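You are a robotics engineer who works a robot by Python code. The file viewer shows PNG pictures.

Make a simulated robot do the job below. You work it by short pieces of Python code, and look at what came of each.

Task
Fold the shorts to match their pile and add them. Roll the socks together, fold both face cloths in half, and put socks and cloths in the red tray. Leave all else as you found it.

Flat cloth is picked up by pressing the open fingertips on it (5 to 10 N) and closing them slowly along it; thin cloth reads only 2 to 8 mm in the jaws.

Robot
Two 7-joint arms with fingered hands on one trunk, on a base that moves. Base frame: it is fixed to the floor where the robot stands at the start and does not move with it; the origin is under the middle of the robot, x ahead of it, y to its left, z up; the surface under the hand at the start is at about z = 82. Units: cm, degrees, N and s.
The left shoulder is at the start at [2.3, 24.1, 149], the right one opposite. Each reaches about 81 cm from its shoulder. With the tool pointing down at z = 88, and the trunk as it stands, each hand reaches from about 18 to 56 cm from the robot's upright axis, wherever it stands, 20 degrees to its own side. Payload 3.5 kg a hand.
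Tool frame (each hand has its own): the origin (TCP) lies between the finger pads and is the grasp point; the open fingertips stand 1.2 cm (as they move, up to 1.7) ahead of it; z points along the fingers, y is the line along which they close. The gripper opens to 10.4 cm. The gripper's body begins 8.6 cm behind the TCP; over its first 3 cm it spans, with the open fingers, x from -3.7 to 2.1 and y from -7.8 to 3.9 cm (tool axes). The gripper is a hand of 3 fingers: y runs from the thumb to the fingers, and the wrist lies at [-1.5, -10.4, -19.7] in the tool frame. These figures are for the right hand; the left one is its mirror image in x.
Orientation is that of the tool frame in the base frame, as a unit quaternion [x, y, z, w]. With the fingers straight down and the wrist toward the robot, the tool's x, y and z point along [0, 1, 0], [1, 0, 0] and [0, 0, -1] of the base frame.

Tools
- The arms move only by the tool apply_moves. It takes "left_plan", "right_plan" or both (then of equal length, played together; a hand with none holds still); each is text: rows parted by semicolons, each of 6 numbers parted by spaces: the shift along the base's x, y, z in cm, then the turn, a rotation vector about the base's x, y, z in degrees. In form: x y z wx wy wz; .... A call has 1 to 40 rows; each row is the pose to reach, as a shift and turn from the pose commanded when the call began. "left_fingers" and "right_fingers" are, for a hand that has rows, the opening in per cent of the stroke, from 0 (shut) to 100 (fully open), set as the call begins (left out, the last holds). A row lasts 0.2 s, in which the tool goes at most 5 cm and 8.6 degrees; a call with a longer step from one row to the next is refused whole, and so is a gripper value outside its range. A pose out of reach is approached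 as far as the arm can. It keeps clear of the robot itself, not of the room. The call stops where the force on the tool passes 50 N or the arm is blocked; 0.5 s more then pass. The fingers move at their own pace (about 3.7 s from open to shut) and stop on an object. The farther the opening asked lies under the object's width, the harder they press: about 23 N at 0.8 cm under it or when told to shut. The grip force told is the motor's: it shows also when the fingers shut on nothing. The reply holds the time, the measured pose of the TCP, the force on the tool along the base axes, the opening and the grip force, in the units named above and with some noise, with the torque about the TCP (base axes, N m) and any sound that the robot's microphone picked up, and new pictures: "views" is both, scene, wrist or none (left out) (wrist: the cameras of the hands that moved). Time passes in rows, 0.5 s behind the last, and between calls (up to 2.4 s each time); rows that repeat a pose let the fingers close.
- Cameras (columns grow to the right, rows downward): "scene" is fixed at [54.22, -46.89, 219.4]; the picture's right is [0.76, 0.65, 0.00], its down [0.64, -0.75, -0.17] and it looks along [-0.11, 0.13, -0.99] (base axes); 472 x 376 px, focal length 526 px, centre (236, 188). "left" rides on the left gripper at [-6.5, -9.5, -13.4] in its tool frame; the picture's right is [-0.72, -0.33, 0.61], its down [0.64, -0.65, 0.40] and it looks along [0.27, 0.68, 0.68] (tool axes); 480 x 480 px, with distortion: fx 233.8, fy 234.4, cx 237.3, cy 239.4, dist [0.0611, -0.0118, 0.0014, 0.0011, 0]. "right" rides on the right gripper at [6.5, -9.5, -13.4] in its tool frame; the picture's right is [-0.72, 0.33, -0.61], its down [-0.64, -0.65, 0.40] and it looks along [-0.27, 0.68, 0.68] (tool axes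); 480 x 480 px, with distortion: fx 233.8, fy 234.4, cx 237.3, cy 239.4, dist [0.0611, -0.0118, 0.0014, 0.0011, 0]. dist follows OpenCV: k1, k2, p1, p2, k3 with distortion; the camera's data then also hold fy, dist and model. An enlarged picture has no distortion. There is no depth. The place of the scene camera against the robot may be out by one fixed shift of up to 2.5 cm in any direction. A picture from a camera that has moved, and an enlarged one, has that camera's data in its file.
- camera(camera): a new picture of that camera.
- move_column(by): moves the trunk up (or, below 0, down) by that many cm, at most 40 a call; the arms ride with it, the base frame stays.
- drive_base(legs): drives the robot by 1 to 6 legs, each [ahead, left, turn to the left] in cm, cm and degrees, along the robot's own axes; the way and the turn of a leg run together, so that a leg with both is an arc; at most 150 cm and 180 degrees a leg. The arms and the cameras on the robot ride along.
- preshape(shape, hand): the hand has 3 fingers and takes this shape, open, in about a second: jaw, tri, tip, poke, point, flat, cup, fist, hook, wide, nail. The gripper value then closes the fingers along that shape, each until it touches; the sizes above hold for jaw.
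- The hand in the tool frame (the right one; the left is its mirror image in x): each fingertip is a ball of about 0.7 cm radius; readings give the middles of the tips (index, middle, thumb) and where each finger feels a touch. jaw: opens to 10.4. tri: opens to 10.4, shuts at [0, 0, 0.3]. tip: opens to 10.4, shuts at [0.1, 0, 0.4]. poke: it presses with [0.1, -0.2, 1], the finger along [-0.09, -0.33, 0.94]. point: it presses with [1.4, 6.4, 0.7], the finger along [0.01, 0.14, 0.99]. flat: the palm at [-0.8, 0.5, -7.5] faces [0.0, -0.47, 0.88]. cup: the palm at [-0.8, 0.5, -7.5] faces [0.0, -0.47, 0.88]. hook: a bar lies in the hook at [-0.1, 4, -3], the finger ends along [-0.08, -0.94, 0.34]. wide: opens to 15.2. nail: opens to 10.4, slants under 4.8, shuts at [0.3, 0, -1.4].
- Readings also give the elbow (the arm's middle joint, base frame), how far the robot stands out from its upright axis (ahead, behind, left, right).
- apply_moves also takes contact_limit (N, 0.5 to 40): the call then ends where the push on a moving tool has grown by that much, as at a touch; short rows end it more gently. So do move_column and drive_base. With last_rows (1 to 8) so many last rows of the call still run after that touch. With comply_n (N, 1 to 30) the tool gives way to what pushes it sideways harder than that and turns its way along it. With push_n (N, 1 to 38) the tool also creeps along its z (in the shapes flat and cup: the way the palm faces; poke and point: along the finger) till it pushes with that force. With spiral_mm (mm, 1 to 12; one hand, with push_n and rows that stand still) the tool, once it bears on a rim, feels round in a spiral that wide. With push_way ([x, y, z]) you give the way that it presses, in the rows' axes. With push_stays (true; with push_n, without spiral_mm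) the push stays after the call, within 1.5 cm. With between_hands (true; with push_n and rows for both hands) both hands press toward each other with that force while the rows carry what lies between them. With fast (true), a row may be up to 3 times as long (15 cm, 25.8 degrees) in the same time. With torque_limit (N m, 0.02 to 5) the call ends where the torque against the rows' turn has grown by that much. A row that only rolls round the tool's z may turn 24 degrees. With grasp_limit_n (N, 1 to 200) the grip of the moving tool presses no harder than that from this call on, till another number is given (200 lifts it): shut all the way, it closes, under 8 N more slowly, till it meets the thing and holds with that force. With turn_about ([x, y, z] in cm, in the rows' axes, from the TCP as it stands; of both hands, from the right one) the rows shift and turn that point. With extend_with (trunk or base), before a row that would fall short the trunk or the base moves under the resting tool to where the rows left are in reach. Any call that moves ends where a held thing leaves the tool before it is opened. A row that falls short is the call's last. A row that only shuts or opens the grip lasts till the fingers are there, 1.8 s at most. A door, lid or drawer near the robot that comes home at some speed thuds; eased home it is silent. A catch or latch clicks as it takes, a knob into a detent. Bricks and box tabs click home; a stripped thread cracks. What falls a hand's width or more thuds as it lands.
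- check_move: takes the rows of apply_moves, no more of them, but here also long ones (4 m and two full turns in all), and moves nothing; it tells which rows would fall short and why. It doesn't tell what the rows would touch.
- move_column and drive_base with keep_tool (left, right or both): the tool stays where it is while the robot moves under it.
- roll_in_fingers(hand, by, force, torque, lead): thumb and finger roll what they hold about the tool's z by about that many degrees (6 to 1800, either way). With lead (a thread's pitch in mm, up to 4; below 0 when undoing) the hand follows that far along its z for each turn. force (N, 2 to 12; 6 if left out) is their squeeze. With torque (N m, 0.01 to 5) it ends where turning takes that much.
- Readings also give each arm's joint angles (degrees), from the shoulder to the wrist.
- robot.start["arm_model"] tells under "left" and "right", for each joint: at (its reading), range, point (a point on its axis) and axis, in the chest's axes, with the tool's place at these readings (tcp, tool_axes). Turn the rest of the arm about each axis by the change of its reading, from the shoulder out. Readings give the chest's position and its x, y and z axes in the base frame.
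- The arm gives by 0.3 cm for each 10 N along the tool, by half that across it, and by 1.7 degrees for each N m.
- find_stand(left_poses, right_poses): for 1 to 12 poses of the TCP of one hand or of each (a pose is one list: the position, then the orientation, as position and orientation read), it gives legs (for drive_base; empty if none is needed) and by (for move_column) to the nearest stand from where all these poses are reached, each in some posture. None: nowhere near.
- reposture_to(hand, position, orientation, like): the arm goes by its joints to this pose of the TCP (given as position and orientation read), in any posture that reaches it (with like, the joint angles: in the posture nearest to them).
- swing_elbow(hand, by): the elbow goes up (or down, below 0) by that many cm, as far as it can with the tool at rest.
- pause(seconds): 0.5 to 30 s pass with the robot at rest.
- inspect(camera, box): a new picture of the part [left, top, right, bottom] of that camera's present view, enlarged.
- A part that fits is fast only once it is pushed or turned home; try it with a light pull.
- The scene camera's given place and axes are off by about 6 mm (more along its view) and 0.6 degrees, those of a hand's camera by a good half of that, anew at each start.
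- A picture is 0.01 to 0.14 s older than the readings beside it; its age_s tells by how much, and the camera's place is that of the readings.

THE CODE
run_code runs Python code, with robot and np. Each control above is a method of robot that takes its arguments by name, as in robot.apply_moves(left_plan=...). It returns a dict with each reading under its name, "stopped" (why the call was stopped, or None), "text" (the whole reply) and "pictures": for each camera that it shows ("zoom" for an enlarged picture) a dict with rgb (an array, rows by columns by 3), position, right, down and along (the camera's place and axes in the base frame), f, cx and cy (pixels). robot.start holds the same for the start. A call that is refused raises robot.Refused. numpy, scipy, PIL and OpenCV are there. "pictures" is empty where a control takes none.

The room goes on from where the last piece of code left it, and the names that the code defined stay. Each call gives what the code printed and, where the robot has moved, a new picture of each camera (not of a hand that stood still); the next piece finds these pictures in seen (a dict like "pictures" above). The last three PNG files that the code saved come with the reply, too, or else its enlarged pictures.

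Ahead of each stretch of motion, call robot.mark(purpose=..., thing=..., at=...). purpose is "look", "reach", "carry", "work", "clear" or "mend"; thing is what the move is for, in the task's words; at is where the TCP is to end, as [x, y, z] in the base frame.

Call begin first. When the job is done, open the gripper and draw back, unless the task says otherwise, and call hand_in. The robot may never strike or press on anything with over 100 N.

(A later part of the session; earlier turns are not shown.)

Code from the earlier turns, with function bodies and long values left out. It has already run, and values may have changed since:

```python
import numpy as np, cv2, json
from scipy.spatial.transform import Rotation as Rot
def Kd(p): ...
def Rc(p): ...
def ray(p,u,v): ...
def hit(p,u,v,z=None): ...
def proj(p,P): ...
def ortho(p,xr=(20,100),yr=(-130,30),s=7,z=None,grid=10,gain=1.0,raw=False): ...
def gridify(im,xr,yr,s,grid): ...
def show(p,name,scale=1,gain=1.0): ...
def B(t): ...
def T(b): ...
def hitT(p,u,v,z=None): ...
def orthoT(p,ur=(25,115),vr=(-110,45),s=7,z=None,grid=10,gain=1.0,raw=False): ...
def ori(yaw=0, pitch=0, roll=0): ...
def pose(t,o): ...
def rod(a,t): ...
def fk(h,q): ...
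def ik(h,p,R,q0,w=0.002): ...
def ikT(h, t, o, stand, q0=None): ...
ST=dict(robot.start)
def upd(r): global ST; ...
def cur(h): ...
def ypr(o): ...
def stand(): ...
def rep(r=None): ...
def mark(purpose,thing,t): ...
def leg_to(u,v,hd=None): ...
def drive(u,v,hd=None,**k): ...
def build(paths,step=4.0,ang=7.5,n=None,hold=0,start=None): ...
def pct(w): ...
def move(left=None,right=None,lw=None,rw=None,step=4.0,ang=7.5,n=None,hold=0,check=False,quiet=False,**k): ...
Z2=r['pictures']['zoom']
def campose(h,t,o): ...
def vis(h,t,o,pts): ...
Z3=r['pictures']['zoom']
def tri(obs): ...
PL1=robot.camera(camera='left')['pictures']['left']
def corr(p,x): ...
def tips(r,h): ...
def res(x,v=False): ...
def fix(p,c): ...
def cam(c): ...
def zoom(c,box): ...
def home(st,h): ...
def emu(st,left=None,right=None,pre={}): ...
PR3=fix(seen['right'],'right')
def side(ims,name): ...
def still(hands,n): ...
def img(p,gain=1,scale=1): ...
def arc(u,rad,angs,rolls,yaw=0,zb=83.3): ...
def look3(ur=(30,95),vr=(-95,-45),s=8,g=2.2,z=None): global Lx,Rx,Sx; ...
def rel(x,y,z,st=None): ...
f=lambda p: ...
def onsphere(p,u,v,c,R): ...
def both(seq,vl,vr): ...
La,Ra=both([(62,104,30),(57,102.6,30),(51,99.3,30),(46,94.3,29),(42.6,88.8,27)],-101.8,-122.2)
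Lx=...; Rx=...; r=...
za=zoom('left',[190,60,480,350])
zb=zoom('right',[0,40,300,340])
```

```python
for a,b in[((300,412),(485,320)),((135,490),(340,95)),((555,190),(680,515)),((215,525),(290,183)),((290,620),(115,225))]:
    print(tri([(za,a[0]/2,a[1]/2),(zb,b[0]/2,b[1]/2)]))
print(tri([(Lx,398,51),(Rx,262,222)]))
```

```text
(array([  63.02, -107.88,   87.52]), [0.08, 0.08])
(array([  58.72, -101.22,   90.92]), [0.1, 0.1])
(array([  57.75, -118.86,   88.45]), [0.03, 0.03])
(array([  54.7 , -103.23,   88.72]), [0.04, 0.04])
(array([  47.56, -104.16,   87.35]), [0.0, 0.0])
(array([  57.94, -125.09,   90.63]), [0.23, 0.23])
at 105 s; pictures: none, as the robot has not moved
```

```python
La,Ra=both([(47,95,29),(56,104,30),(63,112,30),(69.3,113.5,30),(69.5,108.7,30)],-101.8,-122.2)
mark('mend','shorts',[69.5,-101.8,108.7])
r=move(left=La,right=Ra,step=2.6,check=True)
if 'every' in r['text']:
    r=move(left=La,right=Ra,step=2.6)
    Lx=cam('left');Rx=cam('right'); side([img(Lx,2.4,1.3),img(Rx,2.4,1.3)],'a.png')
```

```text
rows 17 every row is in reach
left fingertips at the last pose, as now bent (base frame): [[25.0, -121.5, 108.4], [25.7, -120.0, 108.5], [23.8, -120.2, 107.6]]
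right fingertips at the last pose, as now bent (base frame): [[17.5, -139.2, 108.5], [17.2, -140.6, 108.5], [15.8, -139.1, 107.7]]
stopped: None t 109.1 {"left joints allow a turn about the tool's z of": [140.0, -120.0], "right joints allow a turn about the tool's z of": [130.0, -140.0]}
l [  69.56 -101.79  108.59] ypr [ 0.1 29.8 -0.2] F [ 0.2  2.  -1.6] w 0.0 g 23.8 elb [ 38. -76. 116.] q [83, 28, -75, 100, 17, -74, 72]
r [  69.56 -122.21  108.75] ypr [ 0.4 30.  -0.4] F [ 1.4  1.  -0.7] w 0.0 g 23.2 elb [  38. -147.  113.] q [75, 28, -65, 101, 13, -77, 64]
stand [   4.5 -112.     0.7  122.4]
at 111 s; pictures: scene, right, left, a.png
```

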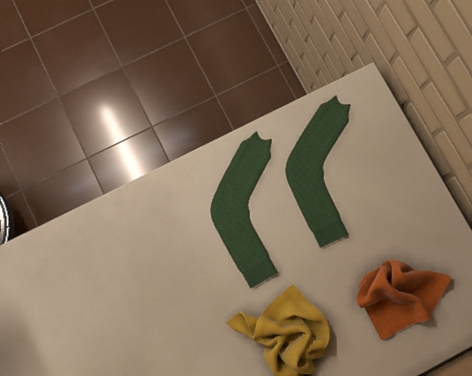

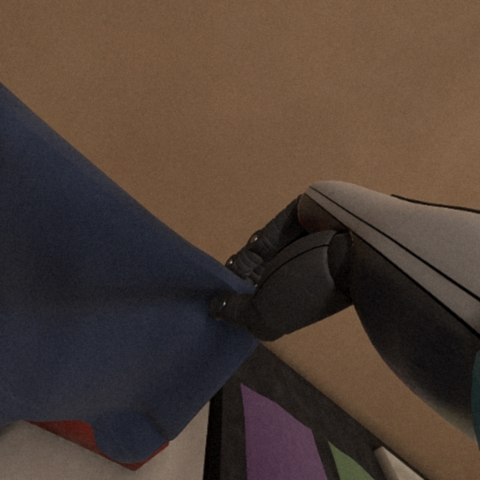

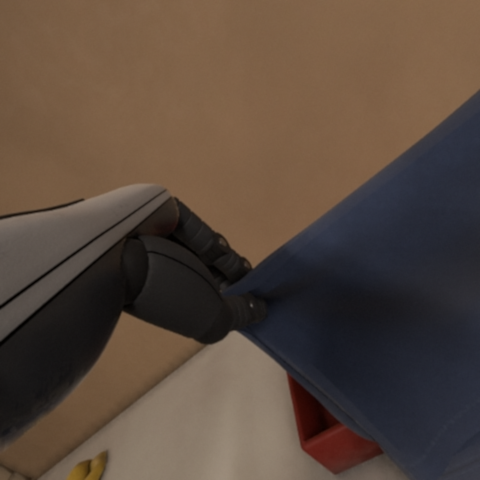

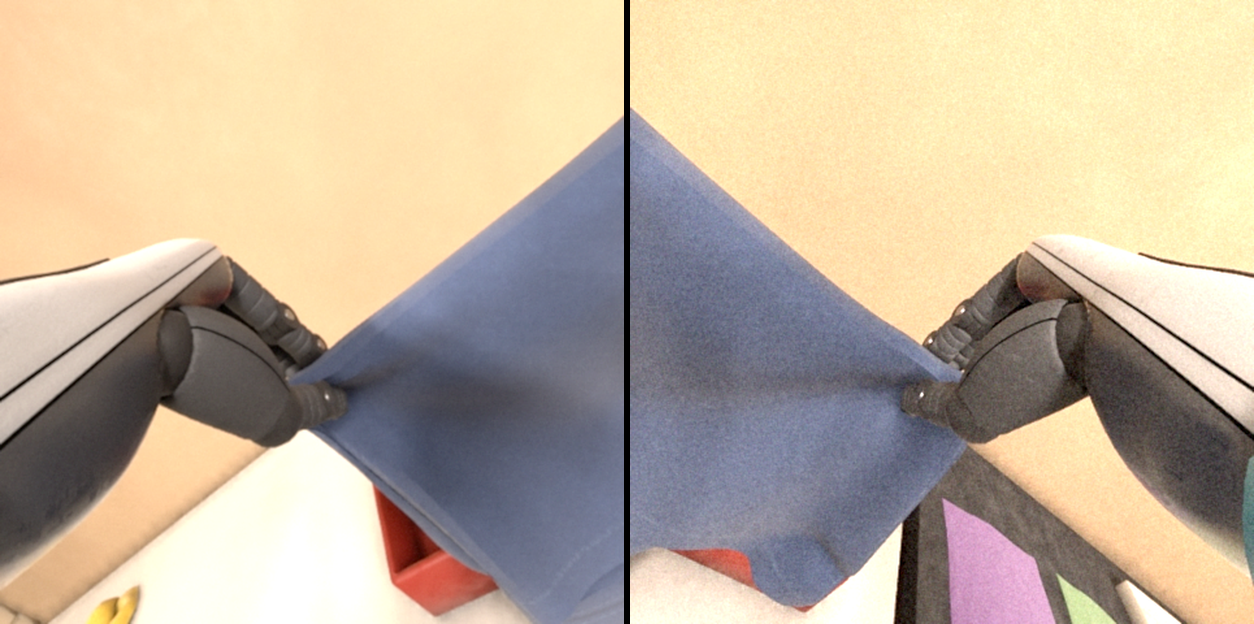

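```python
La,Ra=both([(66,107.6,30),(62,104.3,30),(56.5,102.8,30),(50.5,99.3,30),(45.6,94.3,29),(42.3,89.5,27)],-101.8,-122.2)
mark('carry','shorts',[42.3,-101.8,88.8])
r=move(left=La,right=Ra,step=1.8,check=True)
if 'every' in r['text']:
    r=move(left=La,right=Ra,step=1.8)
    za=zoom('left',[190,60,480,350]); img(za,2.6,2).save('a.png')
    zb=zoom('right',[0,40,300,340]); img(zb,2.8,2).save('b.png')
```

```text
rows 20 every row is in reach
left fingertips at the last pose, as now bent (base frame): [[-0.2, -111.0, 89.3], [0.6, -109.5, 89.4], [-1.3, -109.7, 88.6]]
right fingertips at the last pose, as now bent (base frame): [[-7.6, -128.6, 89.2], [-8.0, -130.1, 89.2], [-9.4, -128.5, 88.5]]
stopped: None t 115.3 {"left joints allow a turn about the tool's z of": [110.0, 0.0], "right joints allow a turn about the tool's z of": [0.0, -120.0]}
l [  42.27 -101.79   89.57] ypr [-0.4 27.   0.1] F [ 0.7  1.7 -1.1] w 0.0 g 23.4 elb [ 29. -73. 104.] q [54, 35, -104, 136, -25, -104, 95]
r [  42.22 -122.23   89.46] ypr [ 0.1 27.  -0.1] F [ 3.   1.2 -0.8] w 0.0 g 22.9 elb [  26. -152.  101.] q [43, 37, -94, 137, -30, -101, 88]
stand [   4.5 -112.     0.7  122.5]
at 116 s; pictures: scene, right, left, a.png, b.png
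```

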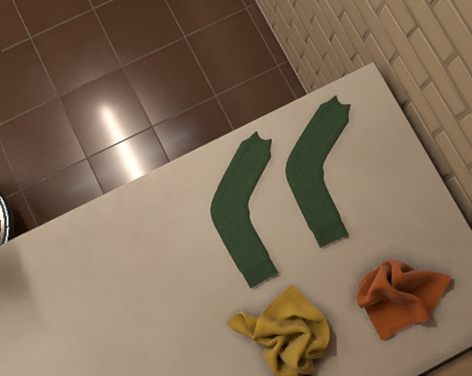

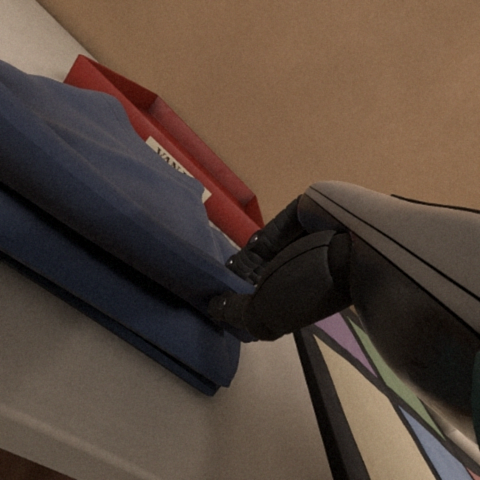

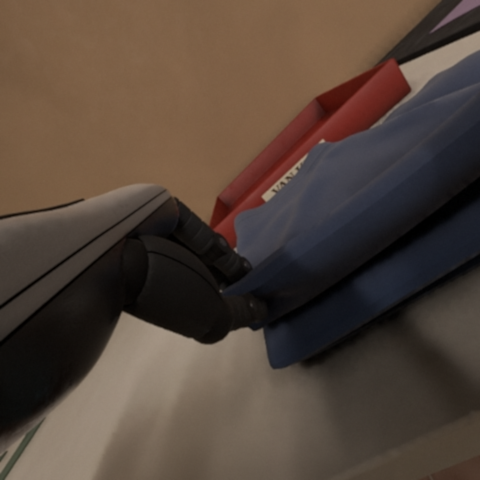

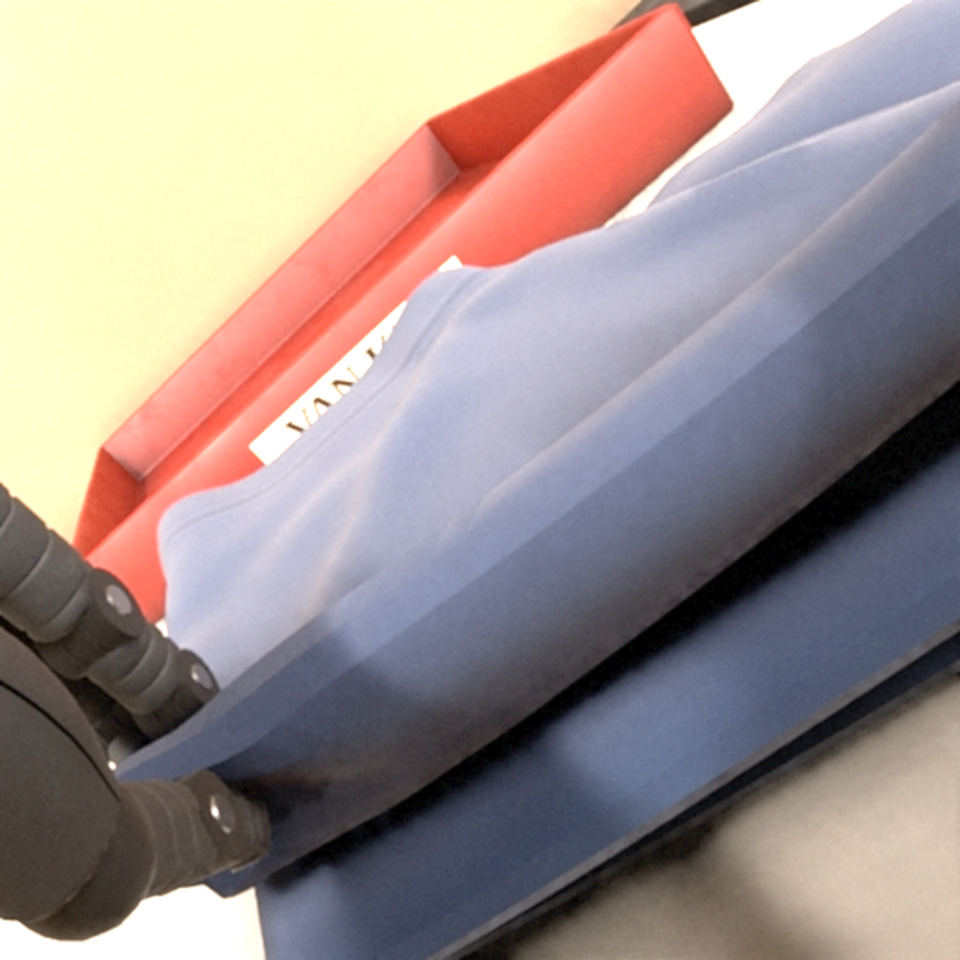

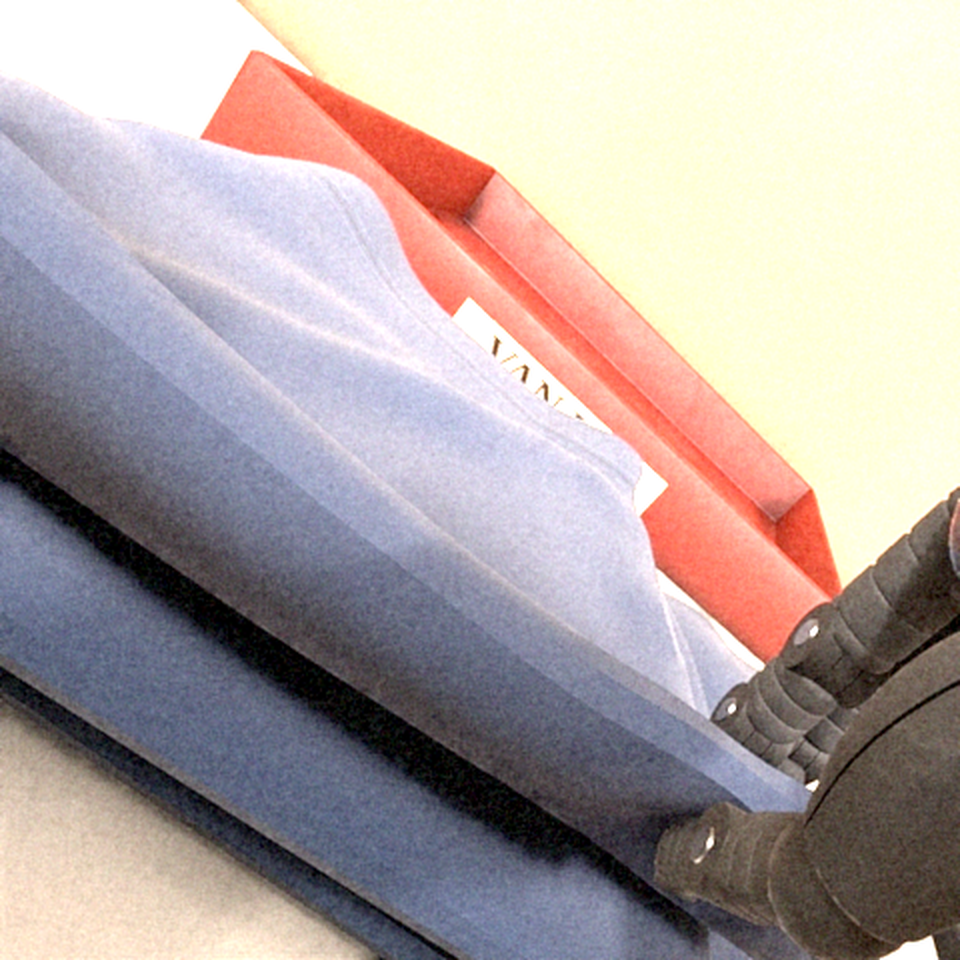

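```python
for a,b in[((170,508),(365,185)),((440,268),(635,455)),((497,490),(183,300))]:
    print(tri([(za,a[0]/2,a[1]/2),(zb,b[0]/2,b[1]/2)]))
rep()
```

```text
(array([  66.16, -100.17,   88.14]), [0.02, 0.02])
(array([  63.98, -116.2 ,   88.16]), [0.08, 0.08])
(array([  40.44, -109.52,   90.76]), [0.09, 0.09])
l [  42.27 -101.79   89.57] ypr [-0.4 27.   0.1] F [ 0.7  1.7 -1.1] w 0.0 g 23.4 elb [ 29. -73. 104.] q [54, 35, -104, 136, -25, -104, 95]
r [  42.22 -122.23   89.46] ypr [ 0.1 27.  -0.1] F [ 3.   1.2 -0.8] w 0.0 g 22.9 elb [  26. -152.  101.] q [43, 37, -94, 137, -30, -101, 88]
stand [   4.5 -112.     0.7  122.5]
at 116 s; pictures: none, as the robot has not moved
```

```python
La1=[([42.1,-101.8,88.9],ori(0,27))];Ra1=[([42.1,-122.2,88.9],ori(0,27))]
mark('clear','shorts',[46,-92,102])
La=[([41.9,-97,89.2],ori(0,26)),([42.5,-93.5,92],ori(0,20)),([46,-92,101],ori(0,0))]
Ra=[([41.9,-127,89.2],ori(0,26)),([42.5,-130.5,92],ori(0,20)),([46,-131,101],ori(0,0))]
r=move(left=La1+La,right=Ra1+Ra,step=2,check=True)
if 'every' in r['text']:
    r=move(left=La1,right=Ra1,n=2,hold=2,lw=4,rw=4,quiet=True)
    r=move(left=La,right=Ra,step=2.2)
    look3(ur=(30,80),vr=(-138,-88),s=8,z=86.5)
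```

```text
rows 10 left hand would fall short: row 5, 6, 7, 8, 9, 10 (row 5: joint 4 at its end (1 is at the shoulder); short by 2.1 cm and 3.0 degrees; another posture of the arm reaches the last pose; with extend_with the robot looks for a place from which the rows are in reach)
right hand would fall short: row 4, 5, 6, 7, 8, 9, 10 (row 4: joint 4 at its end (1 is at the shoulder); short by 0.8 cm and 1.0 degrees; another posture of the arm reaches the last pose; with extend_with the robot looks for a place from which the rows are in reach)
left fingertips at the last pose, as now bent (base frame): [[6.9, -103.3, 100.6], [7.7, -101.8, 100.6], [5.5, -102.0, 100.7]]
right fingertips at the last pose, as now bent (base frame): [[-7.7, -138.1, 100.6], [-8.0, -139.6, 100.5], [-9.5, -138.0, 100.7]]
at 116 s; pictures: scene
```

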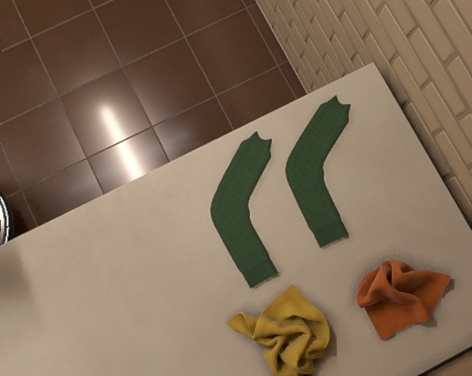

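```python
La=[([42,-97.5,89.2],ori(0,19)),([43.5,-94,91],ori(0,7)),([49,-93,101],ori(0,0))]
Ra=[([42,-126.7,89.2],ori(0,19)),([43.5,-130,91],ori(0,7)),([49,-130,101],ori(0,0))]
r=move(left=La1+La,right=Ra1+Ra,step=2,check=True)
if 'every' in r['text']:
    r=move(left=La1,right=Ra1,n=2,hold=2,lw=4,rw=4,quiet=True)
    r=move(left=La,right=Ra,step=2.2)
    look3(ur=(30,80),vr=(-138,-88),s=8,z=86.5)
```

```text
rows 11 every row is in reach
left fingertips at the last pose, as now bent (base frame): [[9.3, -105.4, 100.6], [10.0, -103.9, 100.6], [7.9, -104.1, 100.7]]
right fingertips at the last pose, as now bent (base frame): [[-4.5, -138.3, 100.6], [-4.9, -139.8, 100.5], [-6.4, -138.2, 100.7]]
stopped: None t 120.4 {"left joints allow a turn about the tool's z of": [240.0, -120.0], "right joints allow a turn about the tool's z of": [90.0, -240.0]}
l [ 48.99 -92.93 100.93] ypr [-0.1 -0.   0. ] F [ 0.   0.  -0.2] w 4.06 g 0.1 elb [ 30. -65. 118.] q [82, 54, -78, 134, 48, -88, 77]
r [  48.97 -129.96  101.01] ypr [ 0.1 -0.   0.2] F [0.1 0.2 0.5] w 4.03 g 0.1 elb [  31. -158.  114.] q [70, 51, -64, 134, 45, -95, 73]
stand [   4.5 -112.     0.7  122.5]
at 120 s; pictures: scene, right, left, o1.png, a.png
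```

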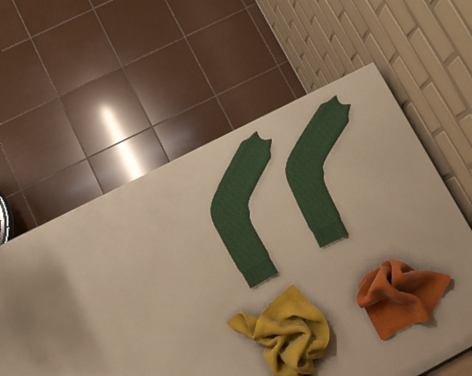

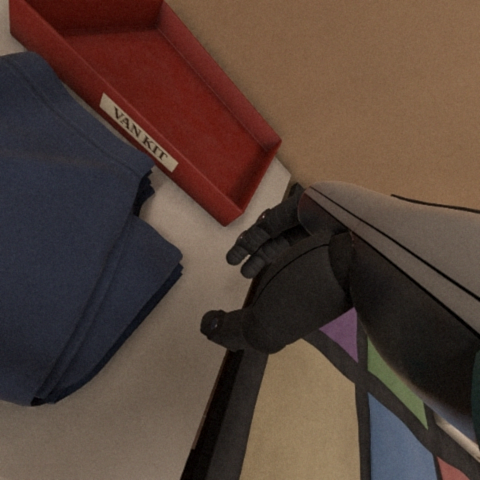

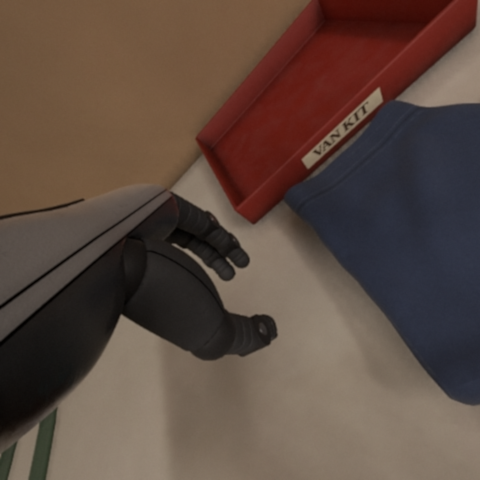

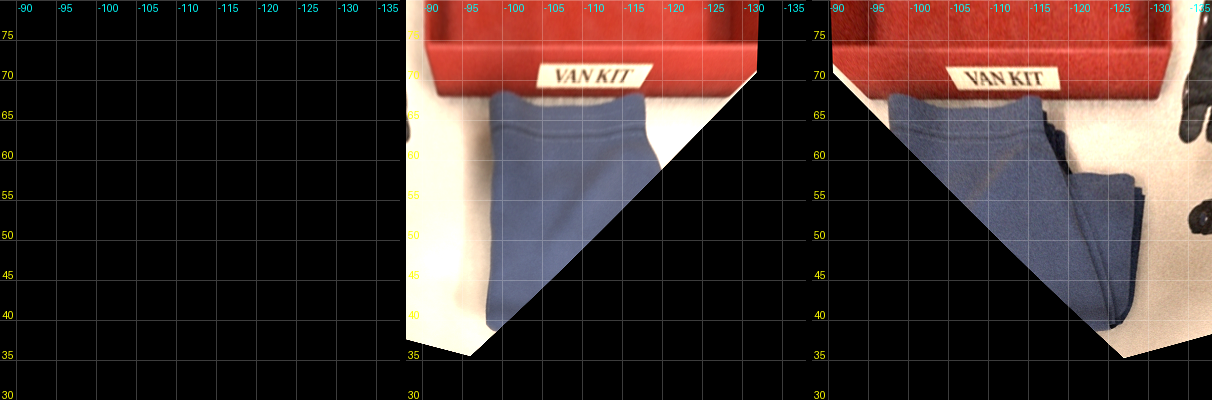

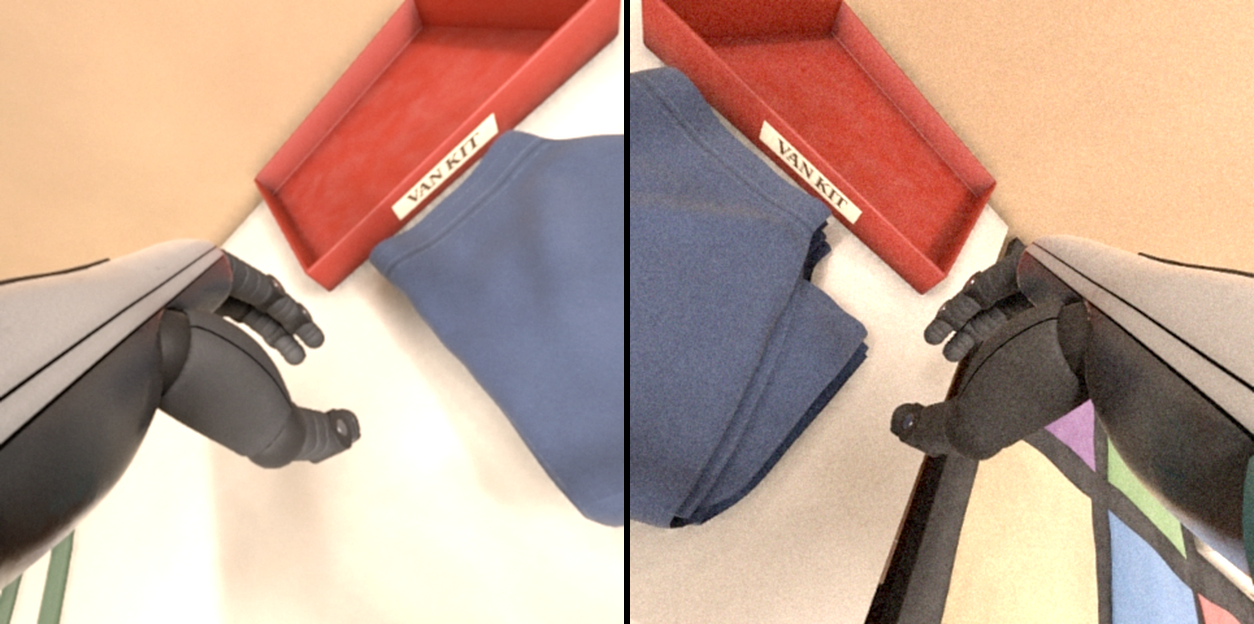

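```python
TL,TR=Lx,Rx
print('rim NL',tri([(TL,237,207),(PR3,66,181),(f(Z2),213/2,630/2)]),'FL',tri([(TL,197,138),(f(Z2),97/2,76/2)]))
print('rim NR',tri([(TR,242,210),(PR3,255,181),(f(Z3),624/2,38/2)]),'FR',tri([(TR,281,140),(PR3,206,73),(f(Z2),595/2,283/2)]))
cz=stand()[3]
for st in[(10,-22,25,cz),(10,-25,28,cz)]:
    print(st,emu(st,left=[home(st,'left'),([42.5,20.5,83.4],ori(-57)),([42.5,12,97],ori(-57)),([38,-8,96],ori(-53)),([41.7,-2.5,84],ori(-53))],right=[home(st,'right'),([68.5,4,83.4],ori(0)),([68.5,-5,97],ori(0)),([65,-22,96],ori(2)),([69.2,-16.3,84],ori(2))]))
for st in[(10,-25,28,cz),(10,-35,28,cz),(10,-45,35,cz),(10,-35,28,cz+10),(10,-45,35,cz+10)]:
    for p,yaw in(([41,-1,84.5],-55),([48,-11,85],-50),([54,-16,85.5],-20),([60,-16,85.5],0)):
        print(st,p,emu(st,left=[home(st,'left'),(p,ori(yaw,25)),(p,ori(yaw,-20)),(p,ori(yaw,-50)),(p,ori(yaw,-70))])[:150])
```

```text
rim NL (array([ 72.63, -91.22,  87.6 ]), [0.34, 0.18, 0.21]) FL (array([108.54, -91.29,  87.39]), [0.0, 0.0])
rim NR (array([  72.83, -132.25,   87.93]), [0.24, 0.31, 0.21]) FR (array([ 107.86, -132.17,   87.99]), [0.45, 0.47, 0.03])
(10, -22, 25, 122.46) every row is in reach
(10, -25, 28, 122.46) right hand would fall short: row 2 (row 2: the arm is stretched; short by 0.5 cm and 0.0 degrees; another posture of the arm reaches the last pose)
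(10, -25, 28, 122.46) [41, -1, 84.5] every row is in reach
(10, -25, 28, 122.46) [48, -11, 85] left hand would fall short: row 5 (row 5: the arm would meet the other arm; short by 0.0 cm and 20.0 degrees; no clear posture reaches the last pose f
(10, -25, 28, 122.46) [54, -16, 85.5] left hand would fall short: row 4, 5 (row 4: the arm would meet the other arm; short by 0.0 cm and 18.0 degrees; no clear posture reaches the last pos
(10, -25, 28, 122.46) [60, -16, 85.5] left hand would fall short: row 4, 5 (row 4: the arm is stretched; short by 0.0 cm and 31.0 degrees; no clear posture reaches the last pose from here;
(10, -35, 28, 122.46) [41, -1, 84.5] every row is in reach
(10, -35, 28, 122.46) [48, -11, 85] left hand would fall short: row 5 (row 5: joint 2 at its end (1 is at the shoulder); short by 0.2 cm and 4.0 degrees; the last pose is in reach with t
(10, -35, 28, 122.46) [54, -16, 85.5] left hand would fall short: row 4, 5 (row 4: joint 2 at its end (1 is at the shoulder); short by 0.0 cm and 6.0 degrees; no clear posture reaches the 
(10, -35, 28, 122.46) [60, -16, 85.5] left hand would fall short: row 4, 5 (row 4: joint 2 at its end (1 is at the shoulder); short by 0.1 cm and 20.0 degrees; no clear posture reaches the
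(10, -45, 35, 122.46) [41, -1, 84.5] every row is in reach
(10, -45, 35, 122.46) [48, -11, 85] left hand would fall short: row 5 (row 5: joint 2 at its end (1 is at the shoulder); short by 0.0 cm and 10.0 degrees; the last pose is in reach with 
(10, -45, 35, 122.46) [54, -16, 85.5] left hand would fall short: row 4, 5 (row 4: the arm is stretched; short by 0.0 cm and 14.0 degrees; no clear posture reaches the last pose from here;
(10, -45, 35, 122.46) [60, -16, 85.5] left hand would fall short: row 4, 5 (row 4: the arm is stretched; short by 0.0 cm and 29.0 degrees; no clear posture reaches the last pose from here;
(10, -35, 28, 132.45999999999998) [41, -1, 84.5] every row is in reach
(10, -35, 28, 132.45999999999998) [48, -11, 85] left hand would fall short: row 5 (row 5: joint 2 at its end (1 is at the shoulder); short by 0.2 cm and 16.0 degrees; the last pose is in reach with 
(10, -35, 28, 132.45999999999998) [54, -16, 85.5] left hand would fall short: row 4, 5 (row 4: joint 2 at its end (1 is at the shoulder); short by 0.0 cm and 16.0 degrees; the last pose is in reach wi
(10, -35, 28, 132.45999999999998) [60, -16, 85.5] left hand would fall short: row 4, 5 (row 4: joint 2 at its end (1 is at the shoulder); short by 0.1 cm and 30.0 degrees; no clear posture reaches the
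(10, -45, 35, 132.45999999999998) [41, -1, 84.5] left hand would fall short: row 5 (row 5: the arm is stretched; short by 0.1 cm and 3.0 degrees; the last pose is in reach with the trunk moved by -10
(10, -45, 35, 132.45999999999998) [48, -11, 85] left hand would fall short: row 4, 5 (row 4: joint 2, 3 at its end (1 is at the shoulder); short by 0.0 cm and 5.0 degrees; the last pose is in reach 
(10, -45, 35, 132.45999999999998) [54, -16, 85.5] left hand would fall short: row 4, 5 (row 4: the arm is stretched; short by 0.2 cm and 24.0 degrees; no clear posture reaches the last pose from here;
(10, -45, 35, 132.45999999999998) [60, -16, 85.5] left hand would fall short: row 3, 4, 5 (row 3: the arm is stretched; short by 0.1 cm and 9.0 degrees; no clear posture reaches the last pose from her
at 120 s; pictures: scene
```

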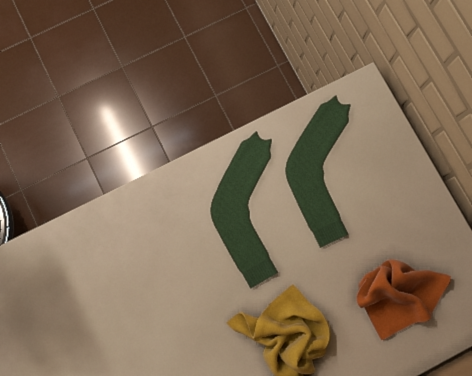

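```python
for uv in[(247,400),(248,470),(249,440)]: print('wall',hitT(PL1 if False else fix(PL1,'left'),*uv,0).round(1))
Sx=cam('scene'); print('wall',hitT(Sx,305,94,0).round(1),hitT(Sx,257,2,0).round(1),'table corner',hitT(Sx,373,62).round(1))
zs=zoom('scene',[190,80,380,300])
ur,vr,s=(32,80),(-28,32),14
im=orthoT(zs,ur=ur,vr=vr,s=s,z=82.5,raw=True).astype(float)
m=((im[...,1]-im[...,0])>3).astype(np.uint8); m=cv2.morphologyEx(m,cv2.MORPH_OPEN,np.ones((3,3)))
n,lab,stt,cen=cv2.connectedComponentsWithStats(m); idx=[i for i in range(1,n) if stt[i,4]>20000]
def ptsof(mask): 
    r,c=np.nonzero(mask); return np.stack([ur[1]-(r+.5)/s,vr[1]-(c+.5)/s],1)
socks=sorted([ptsof(lab==i) for i in idx],key=lambda p:-p[:,1].mean())
for p in socks:
    w,vv=np.linalg.eigh(np.cov(p.T)); print(p.mean(0).round(2),np.degrees(np.arctan(vv[1,1]/vv[0,1])).round(1),len(p)/s/s)
orthoT(zs,ur=ur,vr=vr,s=s,z=82.5,gain=1.6,grid=5).save('o1.png')
```

```text
wall [28.8 39.1  0. ]
wall [ 4.7 39.7 -0. ]
wall [14.3 38.7  0. ]
wall [13.2 39.5  0. ] [-34.1  40.6   0. ] table corner [34.5 36.5 82.4]
[53.83  9.09] -31.5 342.97959183673464
[ 54.16 -12.94] -26.5 342.6173469387755
at 120 s; pictures: o1.png
```

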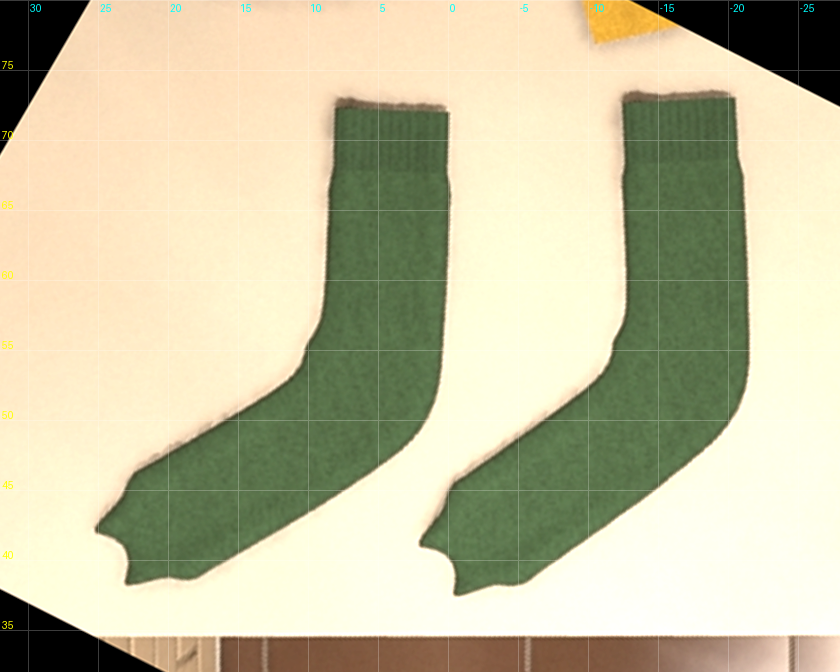

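```python
def torobot(p,st):
    q=Rot.from_euler('z',-st[2],degrees=True).apply(np.array(p,float)-[st[0],st[1],0]); return q
def preset(p,yaw,st,pitch=0,roll=0):
    """pose now that becomes (p,yaw) once the base is at st"""
    q=torobot(p,st); return (rel(q[0],q[1],q[2]),ori(yaw-st[2]+stand()[2],pitch,roll))
st=(10.5,-20,22)
La=[preset([43,17.5,98],30,st)]; Ra=[preset([66,2,98],0,st)]
print(La[0][0],Ra[0][0])
r=move(left=La,right=Ra,check=True)
if 'every' in r['text']:
    mark('reach','socks',[43,17.5,98])
    r=move(left=La,right=Ra,lw=4.2,rw=3.8)
    e=torobot(T(ST['left_elbow']),stand()); ev=(Rot.from_euler('z',st[2],degrees=True).apply(e)+[st[0],st[1],0]); print('elbow will be',ev)
    if ev[1]<29: r=drive(*st)
```

```text
[ 48.42542877 -88.84564215  98.        ] [  64.22393294 -111.64163447   98.        ]
rows 7 every row is in reach
left fingertips at the last pose, as now bent (base frame): [[12.9, -101.9, 97.6], [13.3, -100.2, 97.6], [7.7, -100.0, 97.7]]
right fingertips at the last pose, as now bent (base frame): [[18.6, -129.2, 97.6], [17.4, -130.4, 97.6], [14.2, -125.8, 97.7]]
stopped: None t 122.5 {"left joints allow a turn about the tool's z of": [240.0, -90.0], "right joints allow a turn about the tool's z of": [40.0, -120.0]}
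l [ 48.36 -88.82  97.95] ypr [ 9.1 -0.   0. ] F [-0.5 -0.3  0.2] w 4.22 g 0.1 elb [ 27. -63. 117.] q [77, 60, -79, 135, 42, -88, 83]
r [  64.27 -111.63   97.96] ypr [-21.7  -0.    0. ] F [-0.5 -0.2 -0.7] w 3.89 g 0.1 elb [  40. -133.  114.] q [80, 1, -74, 70, 32, -96, 83]
stand [   4.5 -112.     0.7  122.5]
elbow will be [ 13.90766588  33.82319122 117.        ]
at 122 s; pictures: scene, right, left
```

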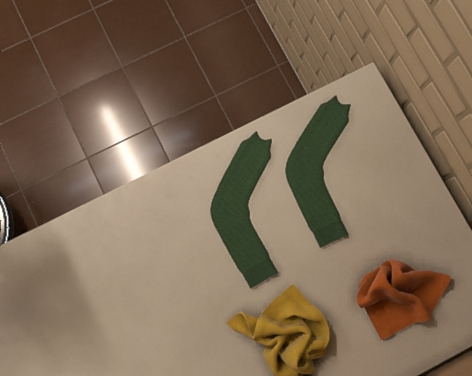

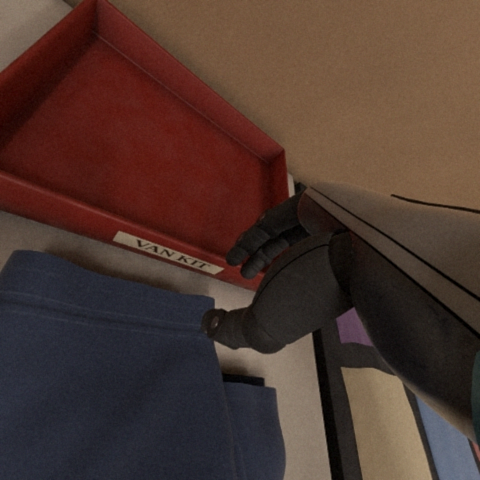

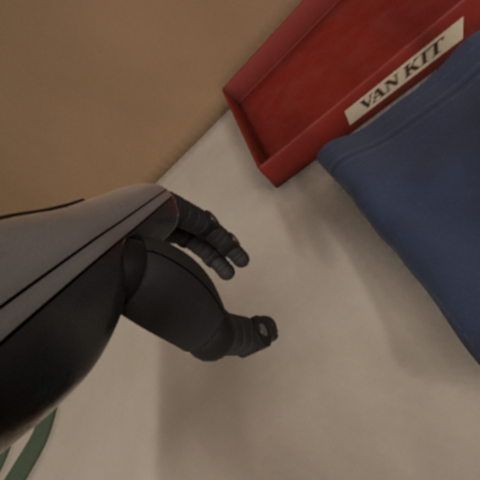

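```python
cz=stand()[3]
st=(11.5,-27,35,cz)
t=emu(st,left=[cur('left') if False else home(st,'left'),([43,19.4,83.4],ori(30)),([43,12,97],ori(30)),([39,-9,96],ori(35)),([42.5,-3.6,84],ori(35))],right=[home(st,'right'),([68,4.2,83.4],ori(10)),([68,-5,97],ori(10)),([65,-22,96],ori(15)),([68.7,-16.6,84],ori(15))]); print(t)
if 'every' in t: r=drive(*st[:3])
```

```text
left hand would fall short: row 4 (row 4: the arm would meet the robot's body; short by 0.9 cm and 0.0 degrees; another posture of the arm reaches the last pose)
at 122 s; pictures: scene
```

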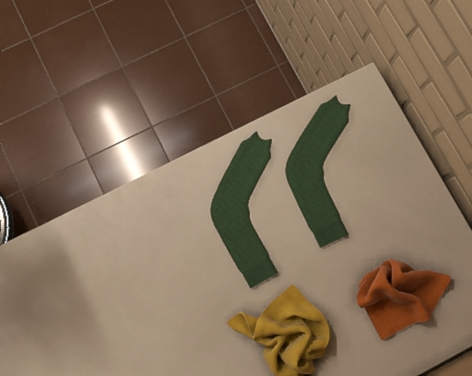

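```python
for st in[(10.5,-28,37,cz),(10,-28,38,cz),(10,-27,35,cz)]:
    t=emu(st,left=[home(st,'left'),([43,19.4,83.4],ori(30)),([43,12,97],ori(30)),([39,-9,96],ori(35)),([42.5,-3.6,84],ori(35))],right=[home(st,'right'),([68,4.2,83.4],ori(12)),([68,-5,97],ori(12)),([65,-22,96],ori(17)),([68.7,-16.6,84],ori(17))]); print(st,t)
    if 'every' in t: r=drive(*st[:3]); break
```

```text
(10.5, -28, 37, 122.52) every row is in reach
leg [33.34, 78.86, 36.3]
stopped: None t 127.3 {}
l [31.8  15.87 97.95] ypr [45.4 -0.   0. ] F [-0.1 -0.1  0.2] w 4.22 g 0.1 elb [ -1.  24. 117.] q [77, 60, -79, 135, 42, -88, 83]
r [58.13  6.94 97.94] ypr [14.7  0.2  0. ] F [-0.1  0.7 -0.5] w 3.89 g 0.0 elb [ 52. -25. 114.] q [80, 1, -74, 70, 32, -96, 83]
stand [ 10.3 -28.2  37.1 122.5]
at 127 s; pictures: scene, right, left
```

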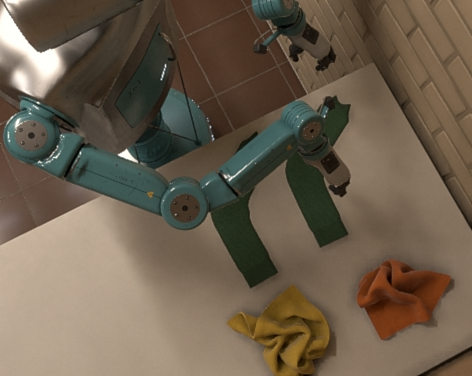

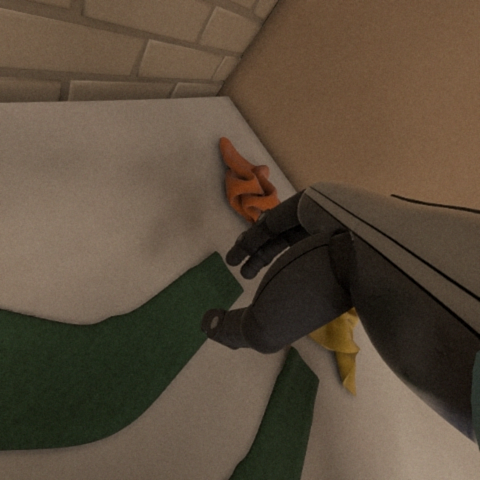

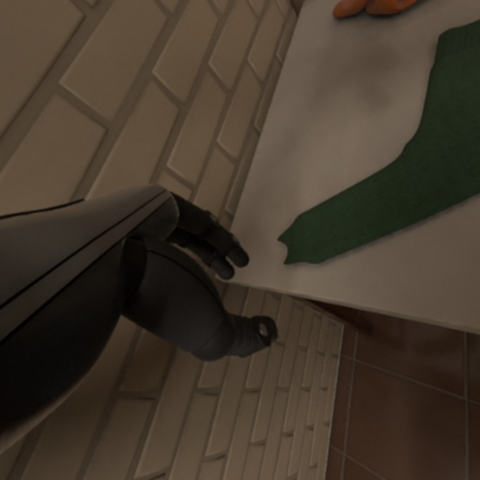

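```python
Lx=cam('left');Rx=cam('right')
print(hitT(Lx,278,239),hitT(Lx,285,264),hitT(Rx,217,250),hitT(Rx,244,290))
def pinch(hands,F=7,rows=5,**k):
    r=upd(robot.apply_moves(**still(hands,rows),push_n=F)); rep(r)
    r=upd(robot.apply_moves(**still(hands,3),push_n=F,**{h+'_fingers':0 for h in hands},**k)); rep(r)
    print([ST[h+'_fingertips'] for h in hands]); return r
La=[([41,18.8,90],ori(33)),([43,19.4,84.5],ori(30))]; Ra=[([66,4.6,90],ori(12)),([68,4.2,84.5],ori(10))]
r=move(left=La,right=Ra,check=True)
```

```text
[42.28993884 25.10586432 82.4       ] [38.33298384 22.83566109 82.4       ] [72.91667571  8.09130459 82.4       ] [72.17984636  0.20562417 82.4       ]
rows 5 every row is in reach
left fingertips at the last pose, as now bent (base frame): [[50.0, 1.0, 84.2], [49.8, 2.7, 84.2], [44.3, 0.9, 84.3]]
right fingertips at the last pose, as now bent (base frame): [[67.0, -22.4, 84.1], [66.6, -24.0, 84.1], [61.7, -21.8, 84.2]]
at 127 s; pictures: scene
```

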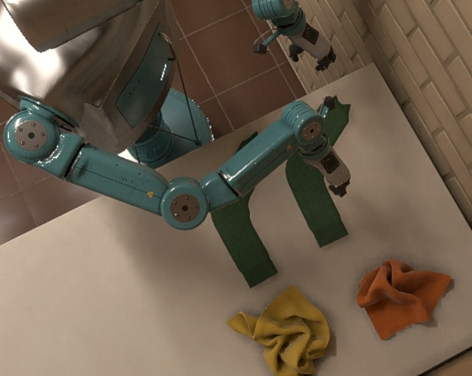

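```python
mark('reach','socks',[43,19.4,83.4])
r=move(left=La,right=Ra,step=3,quiet=True)
r=pinch(['left','right'],6.5)
mark('carry','socks',[42.5,-3.6,84])
La=[([43,18.5,88],ori(30)),([43,10,95],ori(32))]; Ra=[([67.8,3.6,88],ori(10)),([68,-4,95],ori(12))]
r=move(left=La,right=Ra,step=2.2)
Lx=cam('left');Rx=cam('right');Sx=cam('scene'); side([img(Lx,2.4,1.3),img(Rx,2.4,1.3)],'a.png')
```

```text
stopped: None t 130.6 {'left_mean force': [0.08, 0.24, 0.96], 'right_mean force': [0.7, 0.26, 0.39], "left joints allow a turn about the tool's z of": [30.0, -120.0], "right joints allow a turn about the tool's z of": [10.0, -60.0]}
l [42.99 19.44 83.38] ypr [30.   0.2 -0. ] F [-0.5  0.2  3.9] w 4.22 g 0.2 elb [  7.  22. 110.] q [67, 42, -86, 96, 33, -55, 63]
r [67.98  4.18 83.29] ypr [10.1  0.1  0.3] F [0.8 0.8 3.4] w 3.89 g 0.0 elb [ 49. -25. 110.] q [70, -1, -75, 40, 25, -67, 78]
stand [ 10.3 -28.2  37.1 122.5]
stopped: None t 133.6 {'left_mean force': [0.6, 0.1, 6.22], 'right_mean force': [-1.45, -0.41, 6.44], "left joints allow a turn about the tool's z of": [30.0, -120.0], "right joints allow a turn about the tool's z of": [10.0, -60.0]}
l [43.06 19.44 83.46] ypr [30.1  0.3 -0. ] F [0.3 0.7 6.3] w 0.0 g 22.9 elb [  7.  22. 110.] q [67, 42, -85, 96, 33, -55, 62]
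r [67.91  4.23 83.34] ypr [10.2 -0.1  0.4] F [-1.2 -1.3  6.6] w 0.0 g 23.1 elb [ 49. -25. 110.] q [70, -1, -75, 40, 25, -67, 78]
stand [ 10.3 -28.2  37.1 122.5]
[[[-0.57, 0.46, 0.38], [1.02, 0.13, 0.55], [-0.13, -0.91, 0.39]], [[0.74, 0.16, 0.5], [-0.96, 0.25, 0.35], [0.01, -1.29, 0.41]]]
stopped: None t 135.7 {"left joints allow a turn about the tool's z of": [220.0, -110.0], "right joints allow a turn about the tool's z of": [70.0, -120.0]}
l [42.95  9.94 94.66] ypr [31.9 -0.2  0. ] F [-0.  -0.2 -0.3] w 0.0 g 22.8 elb [ 10.  22. 114.] q [76, 38, -82, 117, 38, -82, 74]
r [68.08 -4.08 94.65] ypr [11.8  0.4 -0.3] F [ 0.5  0.5 -0.5] w 0.0 g 22.6 elb [ 57. -35. 112.] q [73, 23, -70, 84, 30, -91, 78]
stand [ 10.3 -28.2  37.1 122.5]
at 137 s; pictures: scene, right, left, a.png
```

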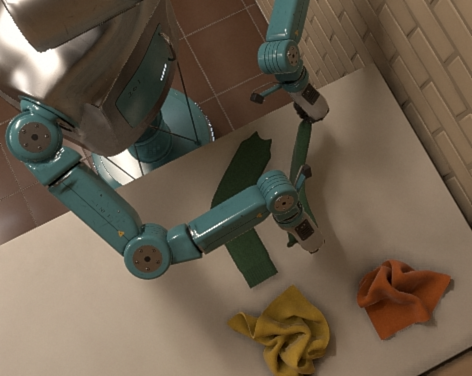

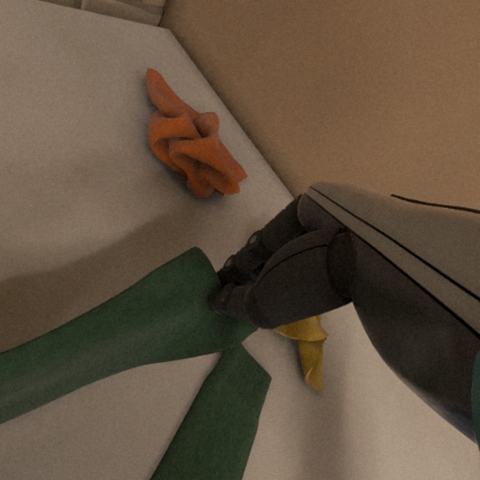

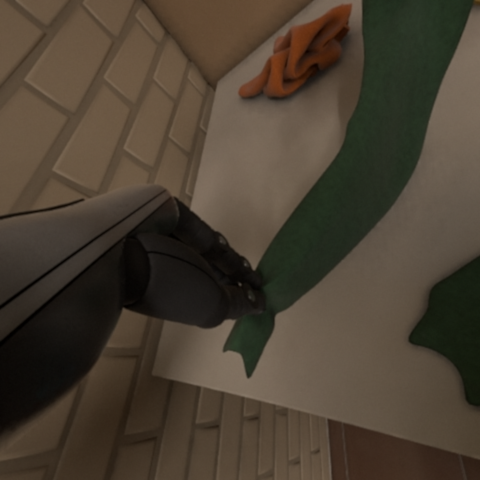

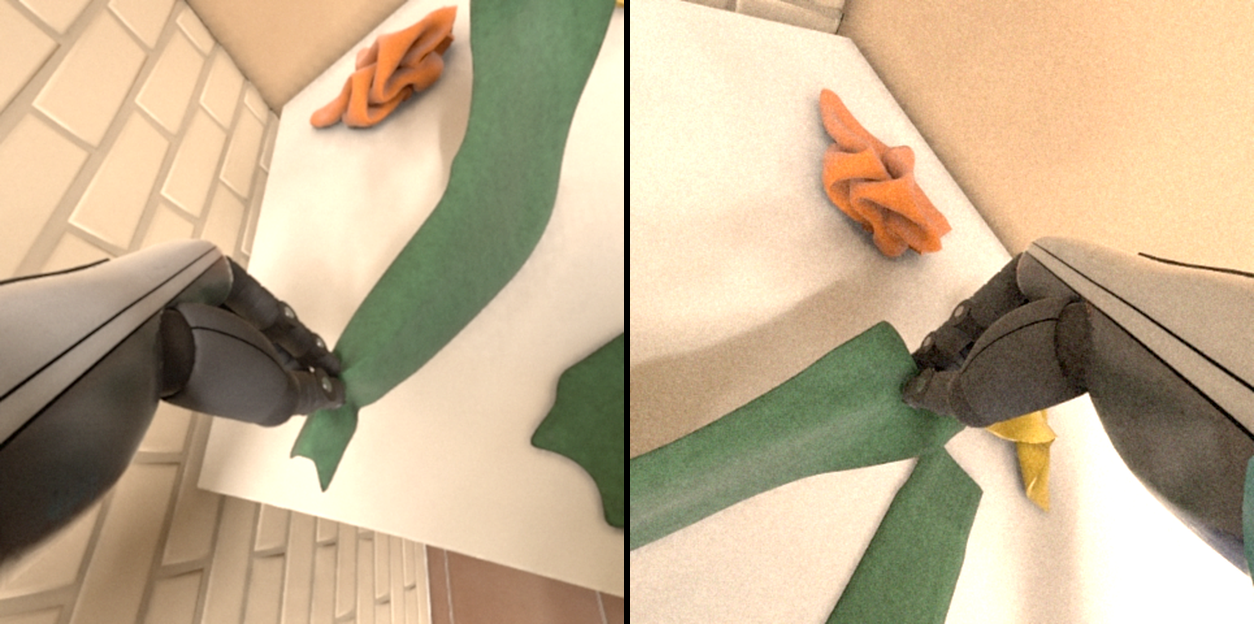

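```python
pl,pr=cur('left')[0],cur('right')[0]
ch=(pr-pl)/np.linalg.norm(pr-pl); nn=np.array([ch[1],-ch[0],0]); print(ch,nn)
def rayplane(p,u,v,p0,n):
    d=T(ray(p,u,v));o=T(p['position']);return o+d*((p0-o)@n)/(d@n)
for uv in[(417,168),(405,192),(345,135)]:
    o=T(Lx['position']);d=T(ray(Lx,*uv))
    for t in(26,30,34,38):
        q=o+d*t-pl; print(uv,t,'along',(q@ch).round(1),'lat',(q@nn).round(1),'down',(-q[2]).round(1),'rad',np.hypot(q@nn,q[2]+0.5).round(1))
img(zoom('scene',[230,90,350,260]),1.8,2).save('a.png')
```

```text
[ 8.73266231e-01 -4.87243234e-01 -3.47547131e-04] [-0.48724323 -0.87326623  0.        ]
(417, 168) 26 along 15.3 lat 4.4 down 7.2 rad 8.1
(417, 168) 30 along 17.5 lat 3.4 down 10.4 rad 10.5
(417, 168) 34 along 19.7 lat 2.3 down 13.6 rad 13.3
(417, 168) 38 along 21.9 lat 1.3 down 16.8 rad 16.3
(405, 192) 26 along 13.5 lat 4.1 down 8.2 rad 8.7
(405, 192) 30 along 15.5 lat 3.0 down 11.6 rad 11.5
(405, 192) 34 along 17.4 lat 1.9 down 14.9 rad 14.5
(405, 192) 38 along 19.3 lat 0.8 down 18.2 rad 17.7
(345, 135) 26 along 16.2 lat -1.1 down 3.8 rad 3.4
(345, 135) 30 along 18.5 lat -2.9 down 6.4 rad 6.6
(345, 135) 34 along 20.9 lat -4.8 down 9.1 rad 9.8
(345, 135) 38 along 23.2 lat -6.7 down 11.7 rad 13.1
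at 137 s; pictures: a.png
```

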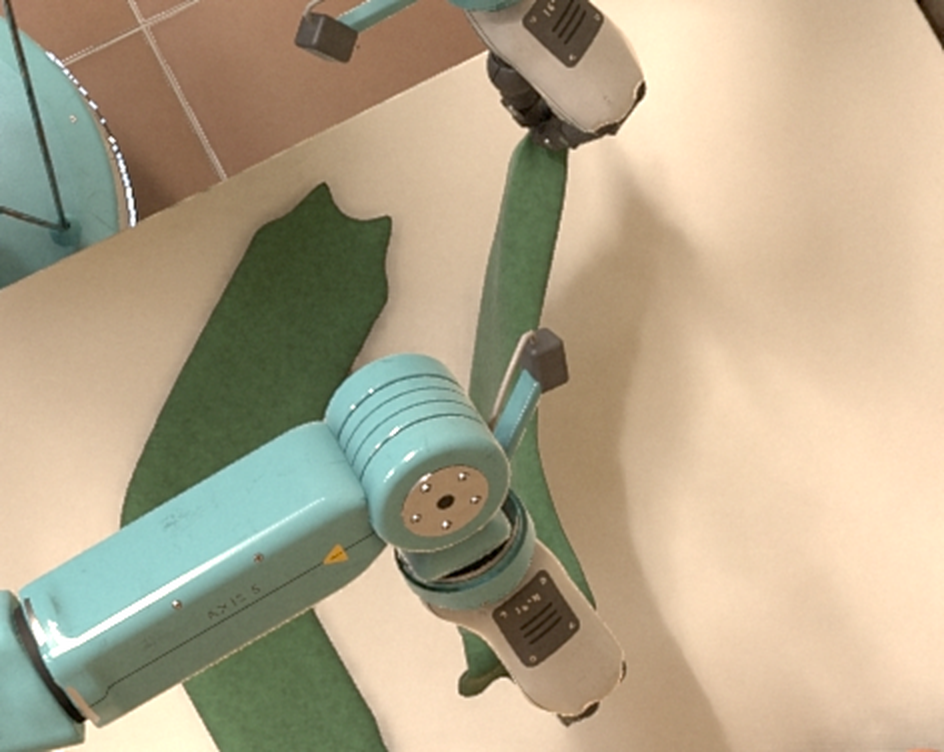

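```python
n2=np.array([-0.444,-0.896,0]); tl=np.array([42.5,-3.6,0]); tr=np.array([68.6,-16.55,0])
seq=[(3,96),(8.1,95.5),(8.0,94.0),(4.0,91.6),(1.2,88),(0,84.5)]
La=[(tl+n2*d+[0,0,z],ori(35)) for d,z in seq]; Ra=[(tr+n2*d+[0,0,z],ori(15)) for d,z in seq]
r=move(left=La,right=Ra,step=2.0,check=True)
if 'every' in r['text']:
    r=move(left=La,right=Ra,step=2.0)
    look3(ur=(32,80),vr=(-30,10),s=10,z=82.7)
```

```text
rows 18 every row is in reach
left fingertips at the last pose, as now bent (base frame): [[38.3, -20.3, 84.1], [37.7, -18.8, 84.0], [36.9, -20.0, 84.1]]
right fingertips at the last pose, as now bent (base frame): [[57.2, -41.1, 84.1], [57.0, -42.8, 84.1], [55.7, -41.6, 84.1]]
stopped: None t 141.3 {"left joints allow a turn about the tool's z of": [80.0, -90.0], "right joints allow a turn about the tool's z of": [120.0, -140.0]}
l [42.46 -3.65 84.54] ypr [35.  -0.1  0.1] F [ 0.  -0.6  0.4] w 0.0 g 23.0 elb [ 20.  15. 112.] q [77, 15, -108, 112, 27, -87, 106]
r [ 68.57 -16.54  84.51] ypr [14.8 -0.4  0.1] F [-0.4  1.  -0.8] w 0.0 g 23.0 elb [ 56. -48. 108.] q [57, 44, -71, 100, 25, -77, 80]
stand [ 10.3 -28.2  37.1 122.6]
at 141 s; pictures: scene, right, left, o1.png, a.png
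```

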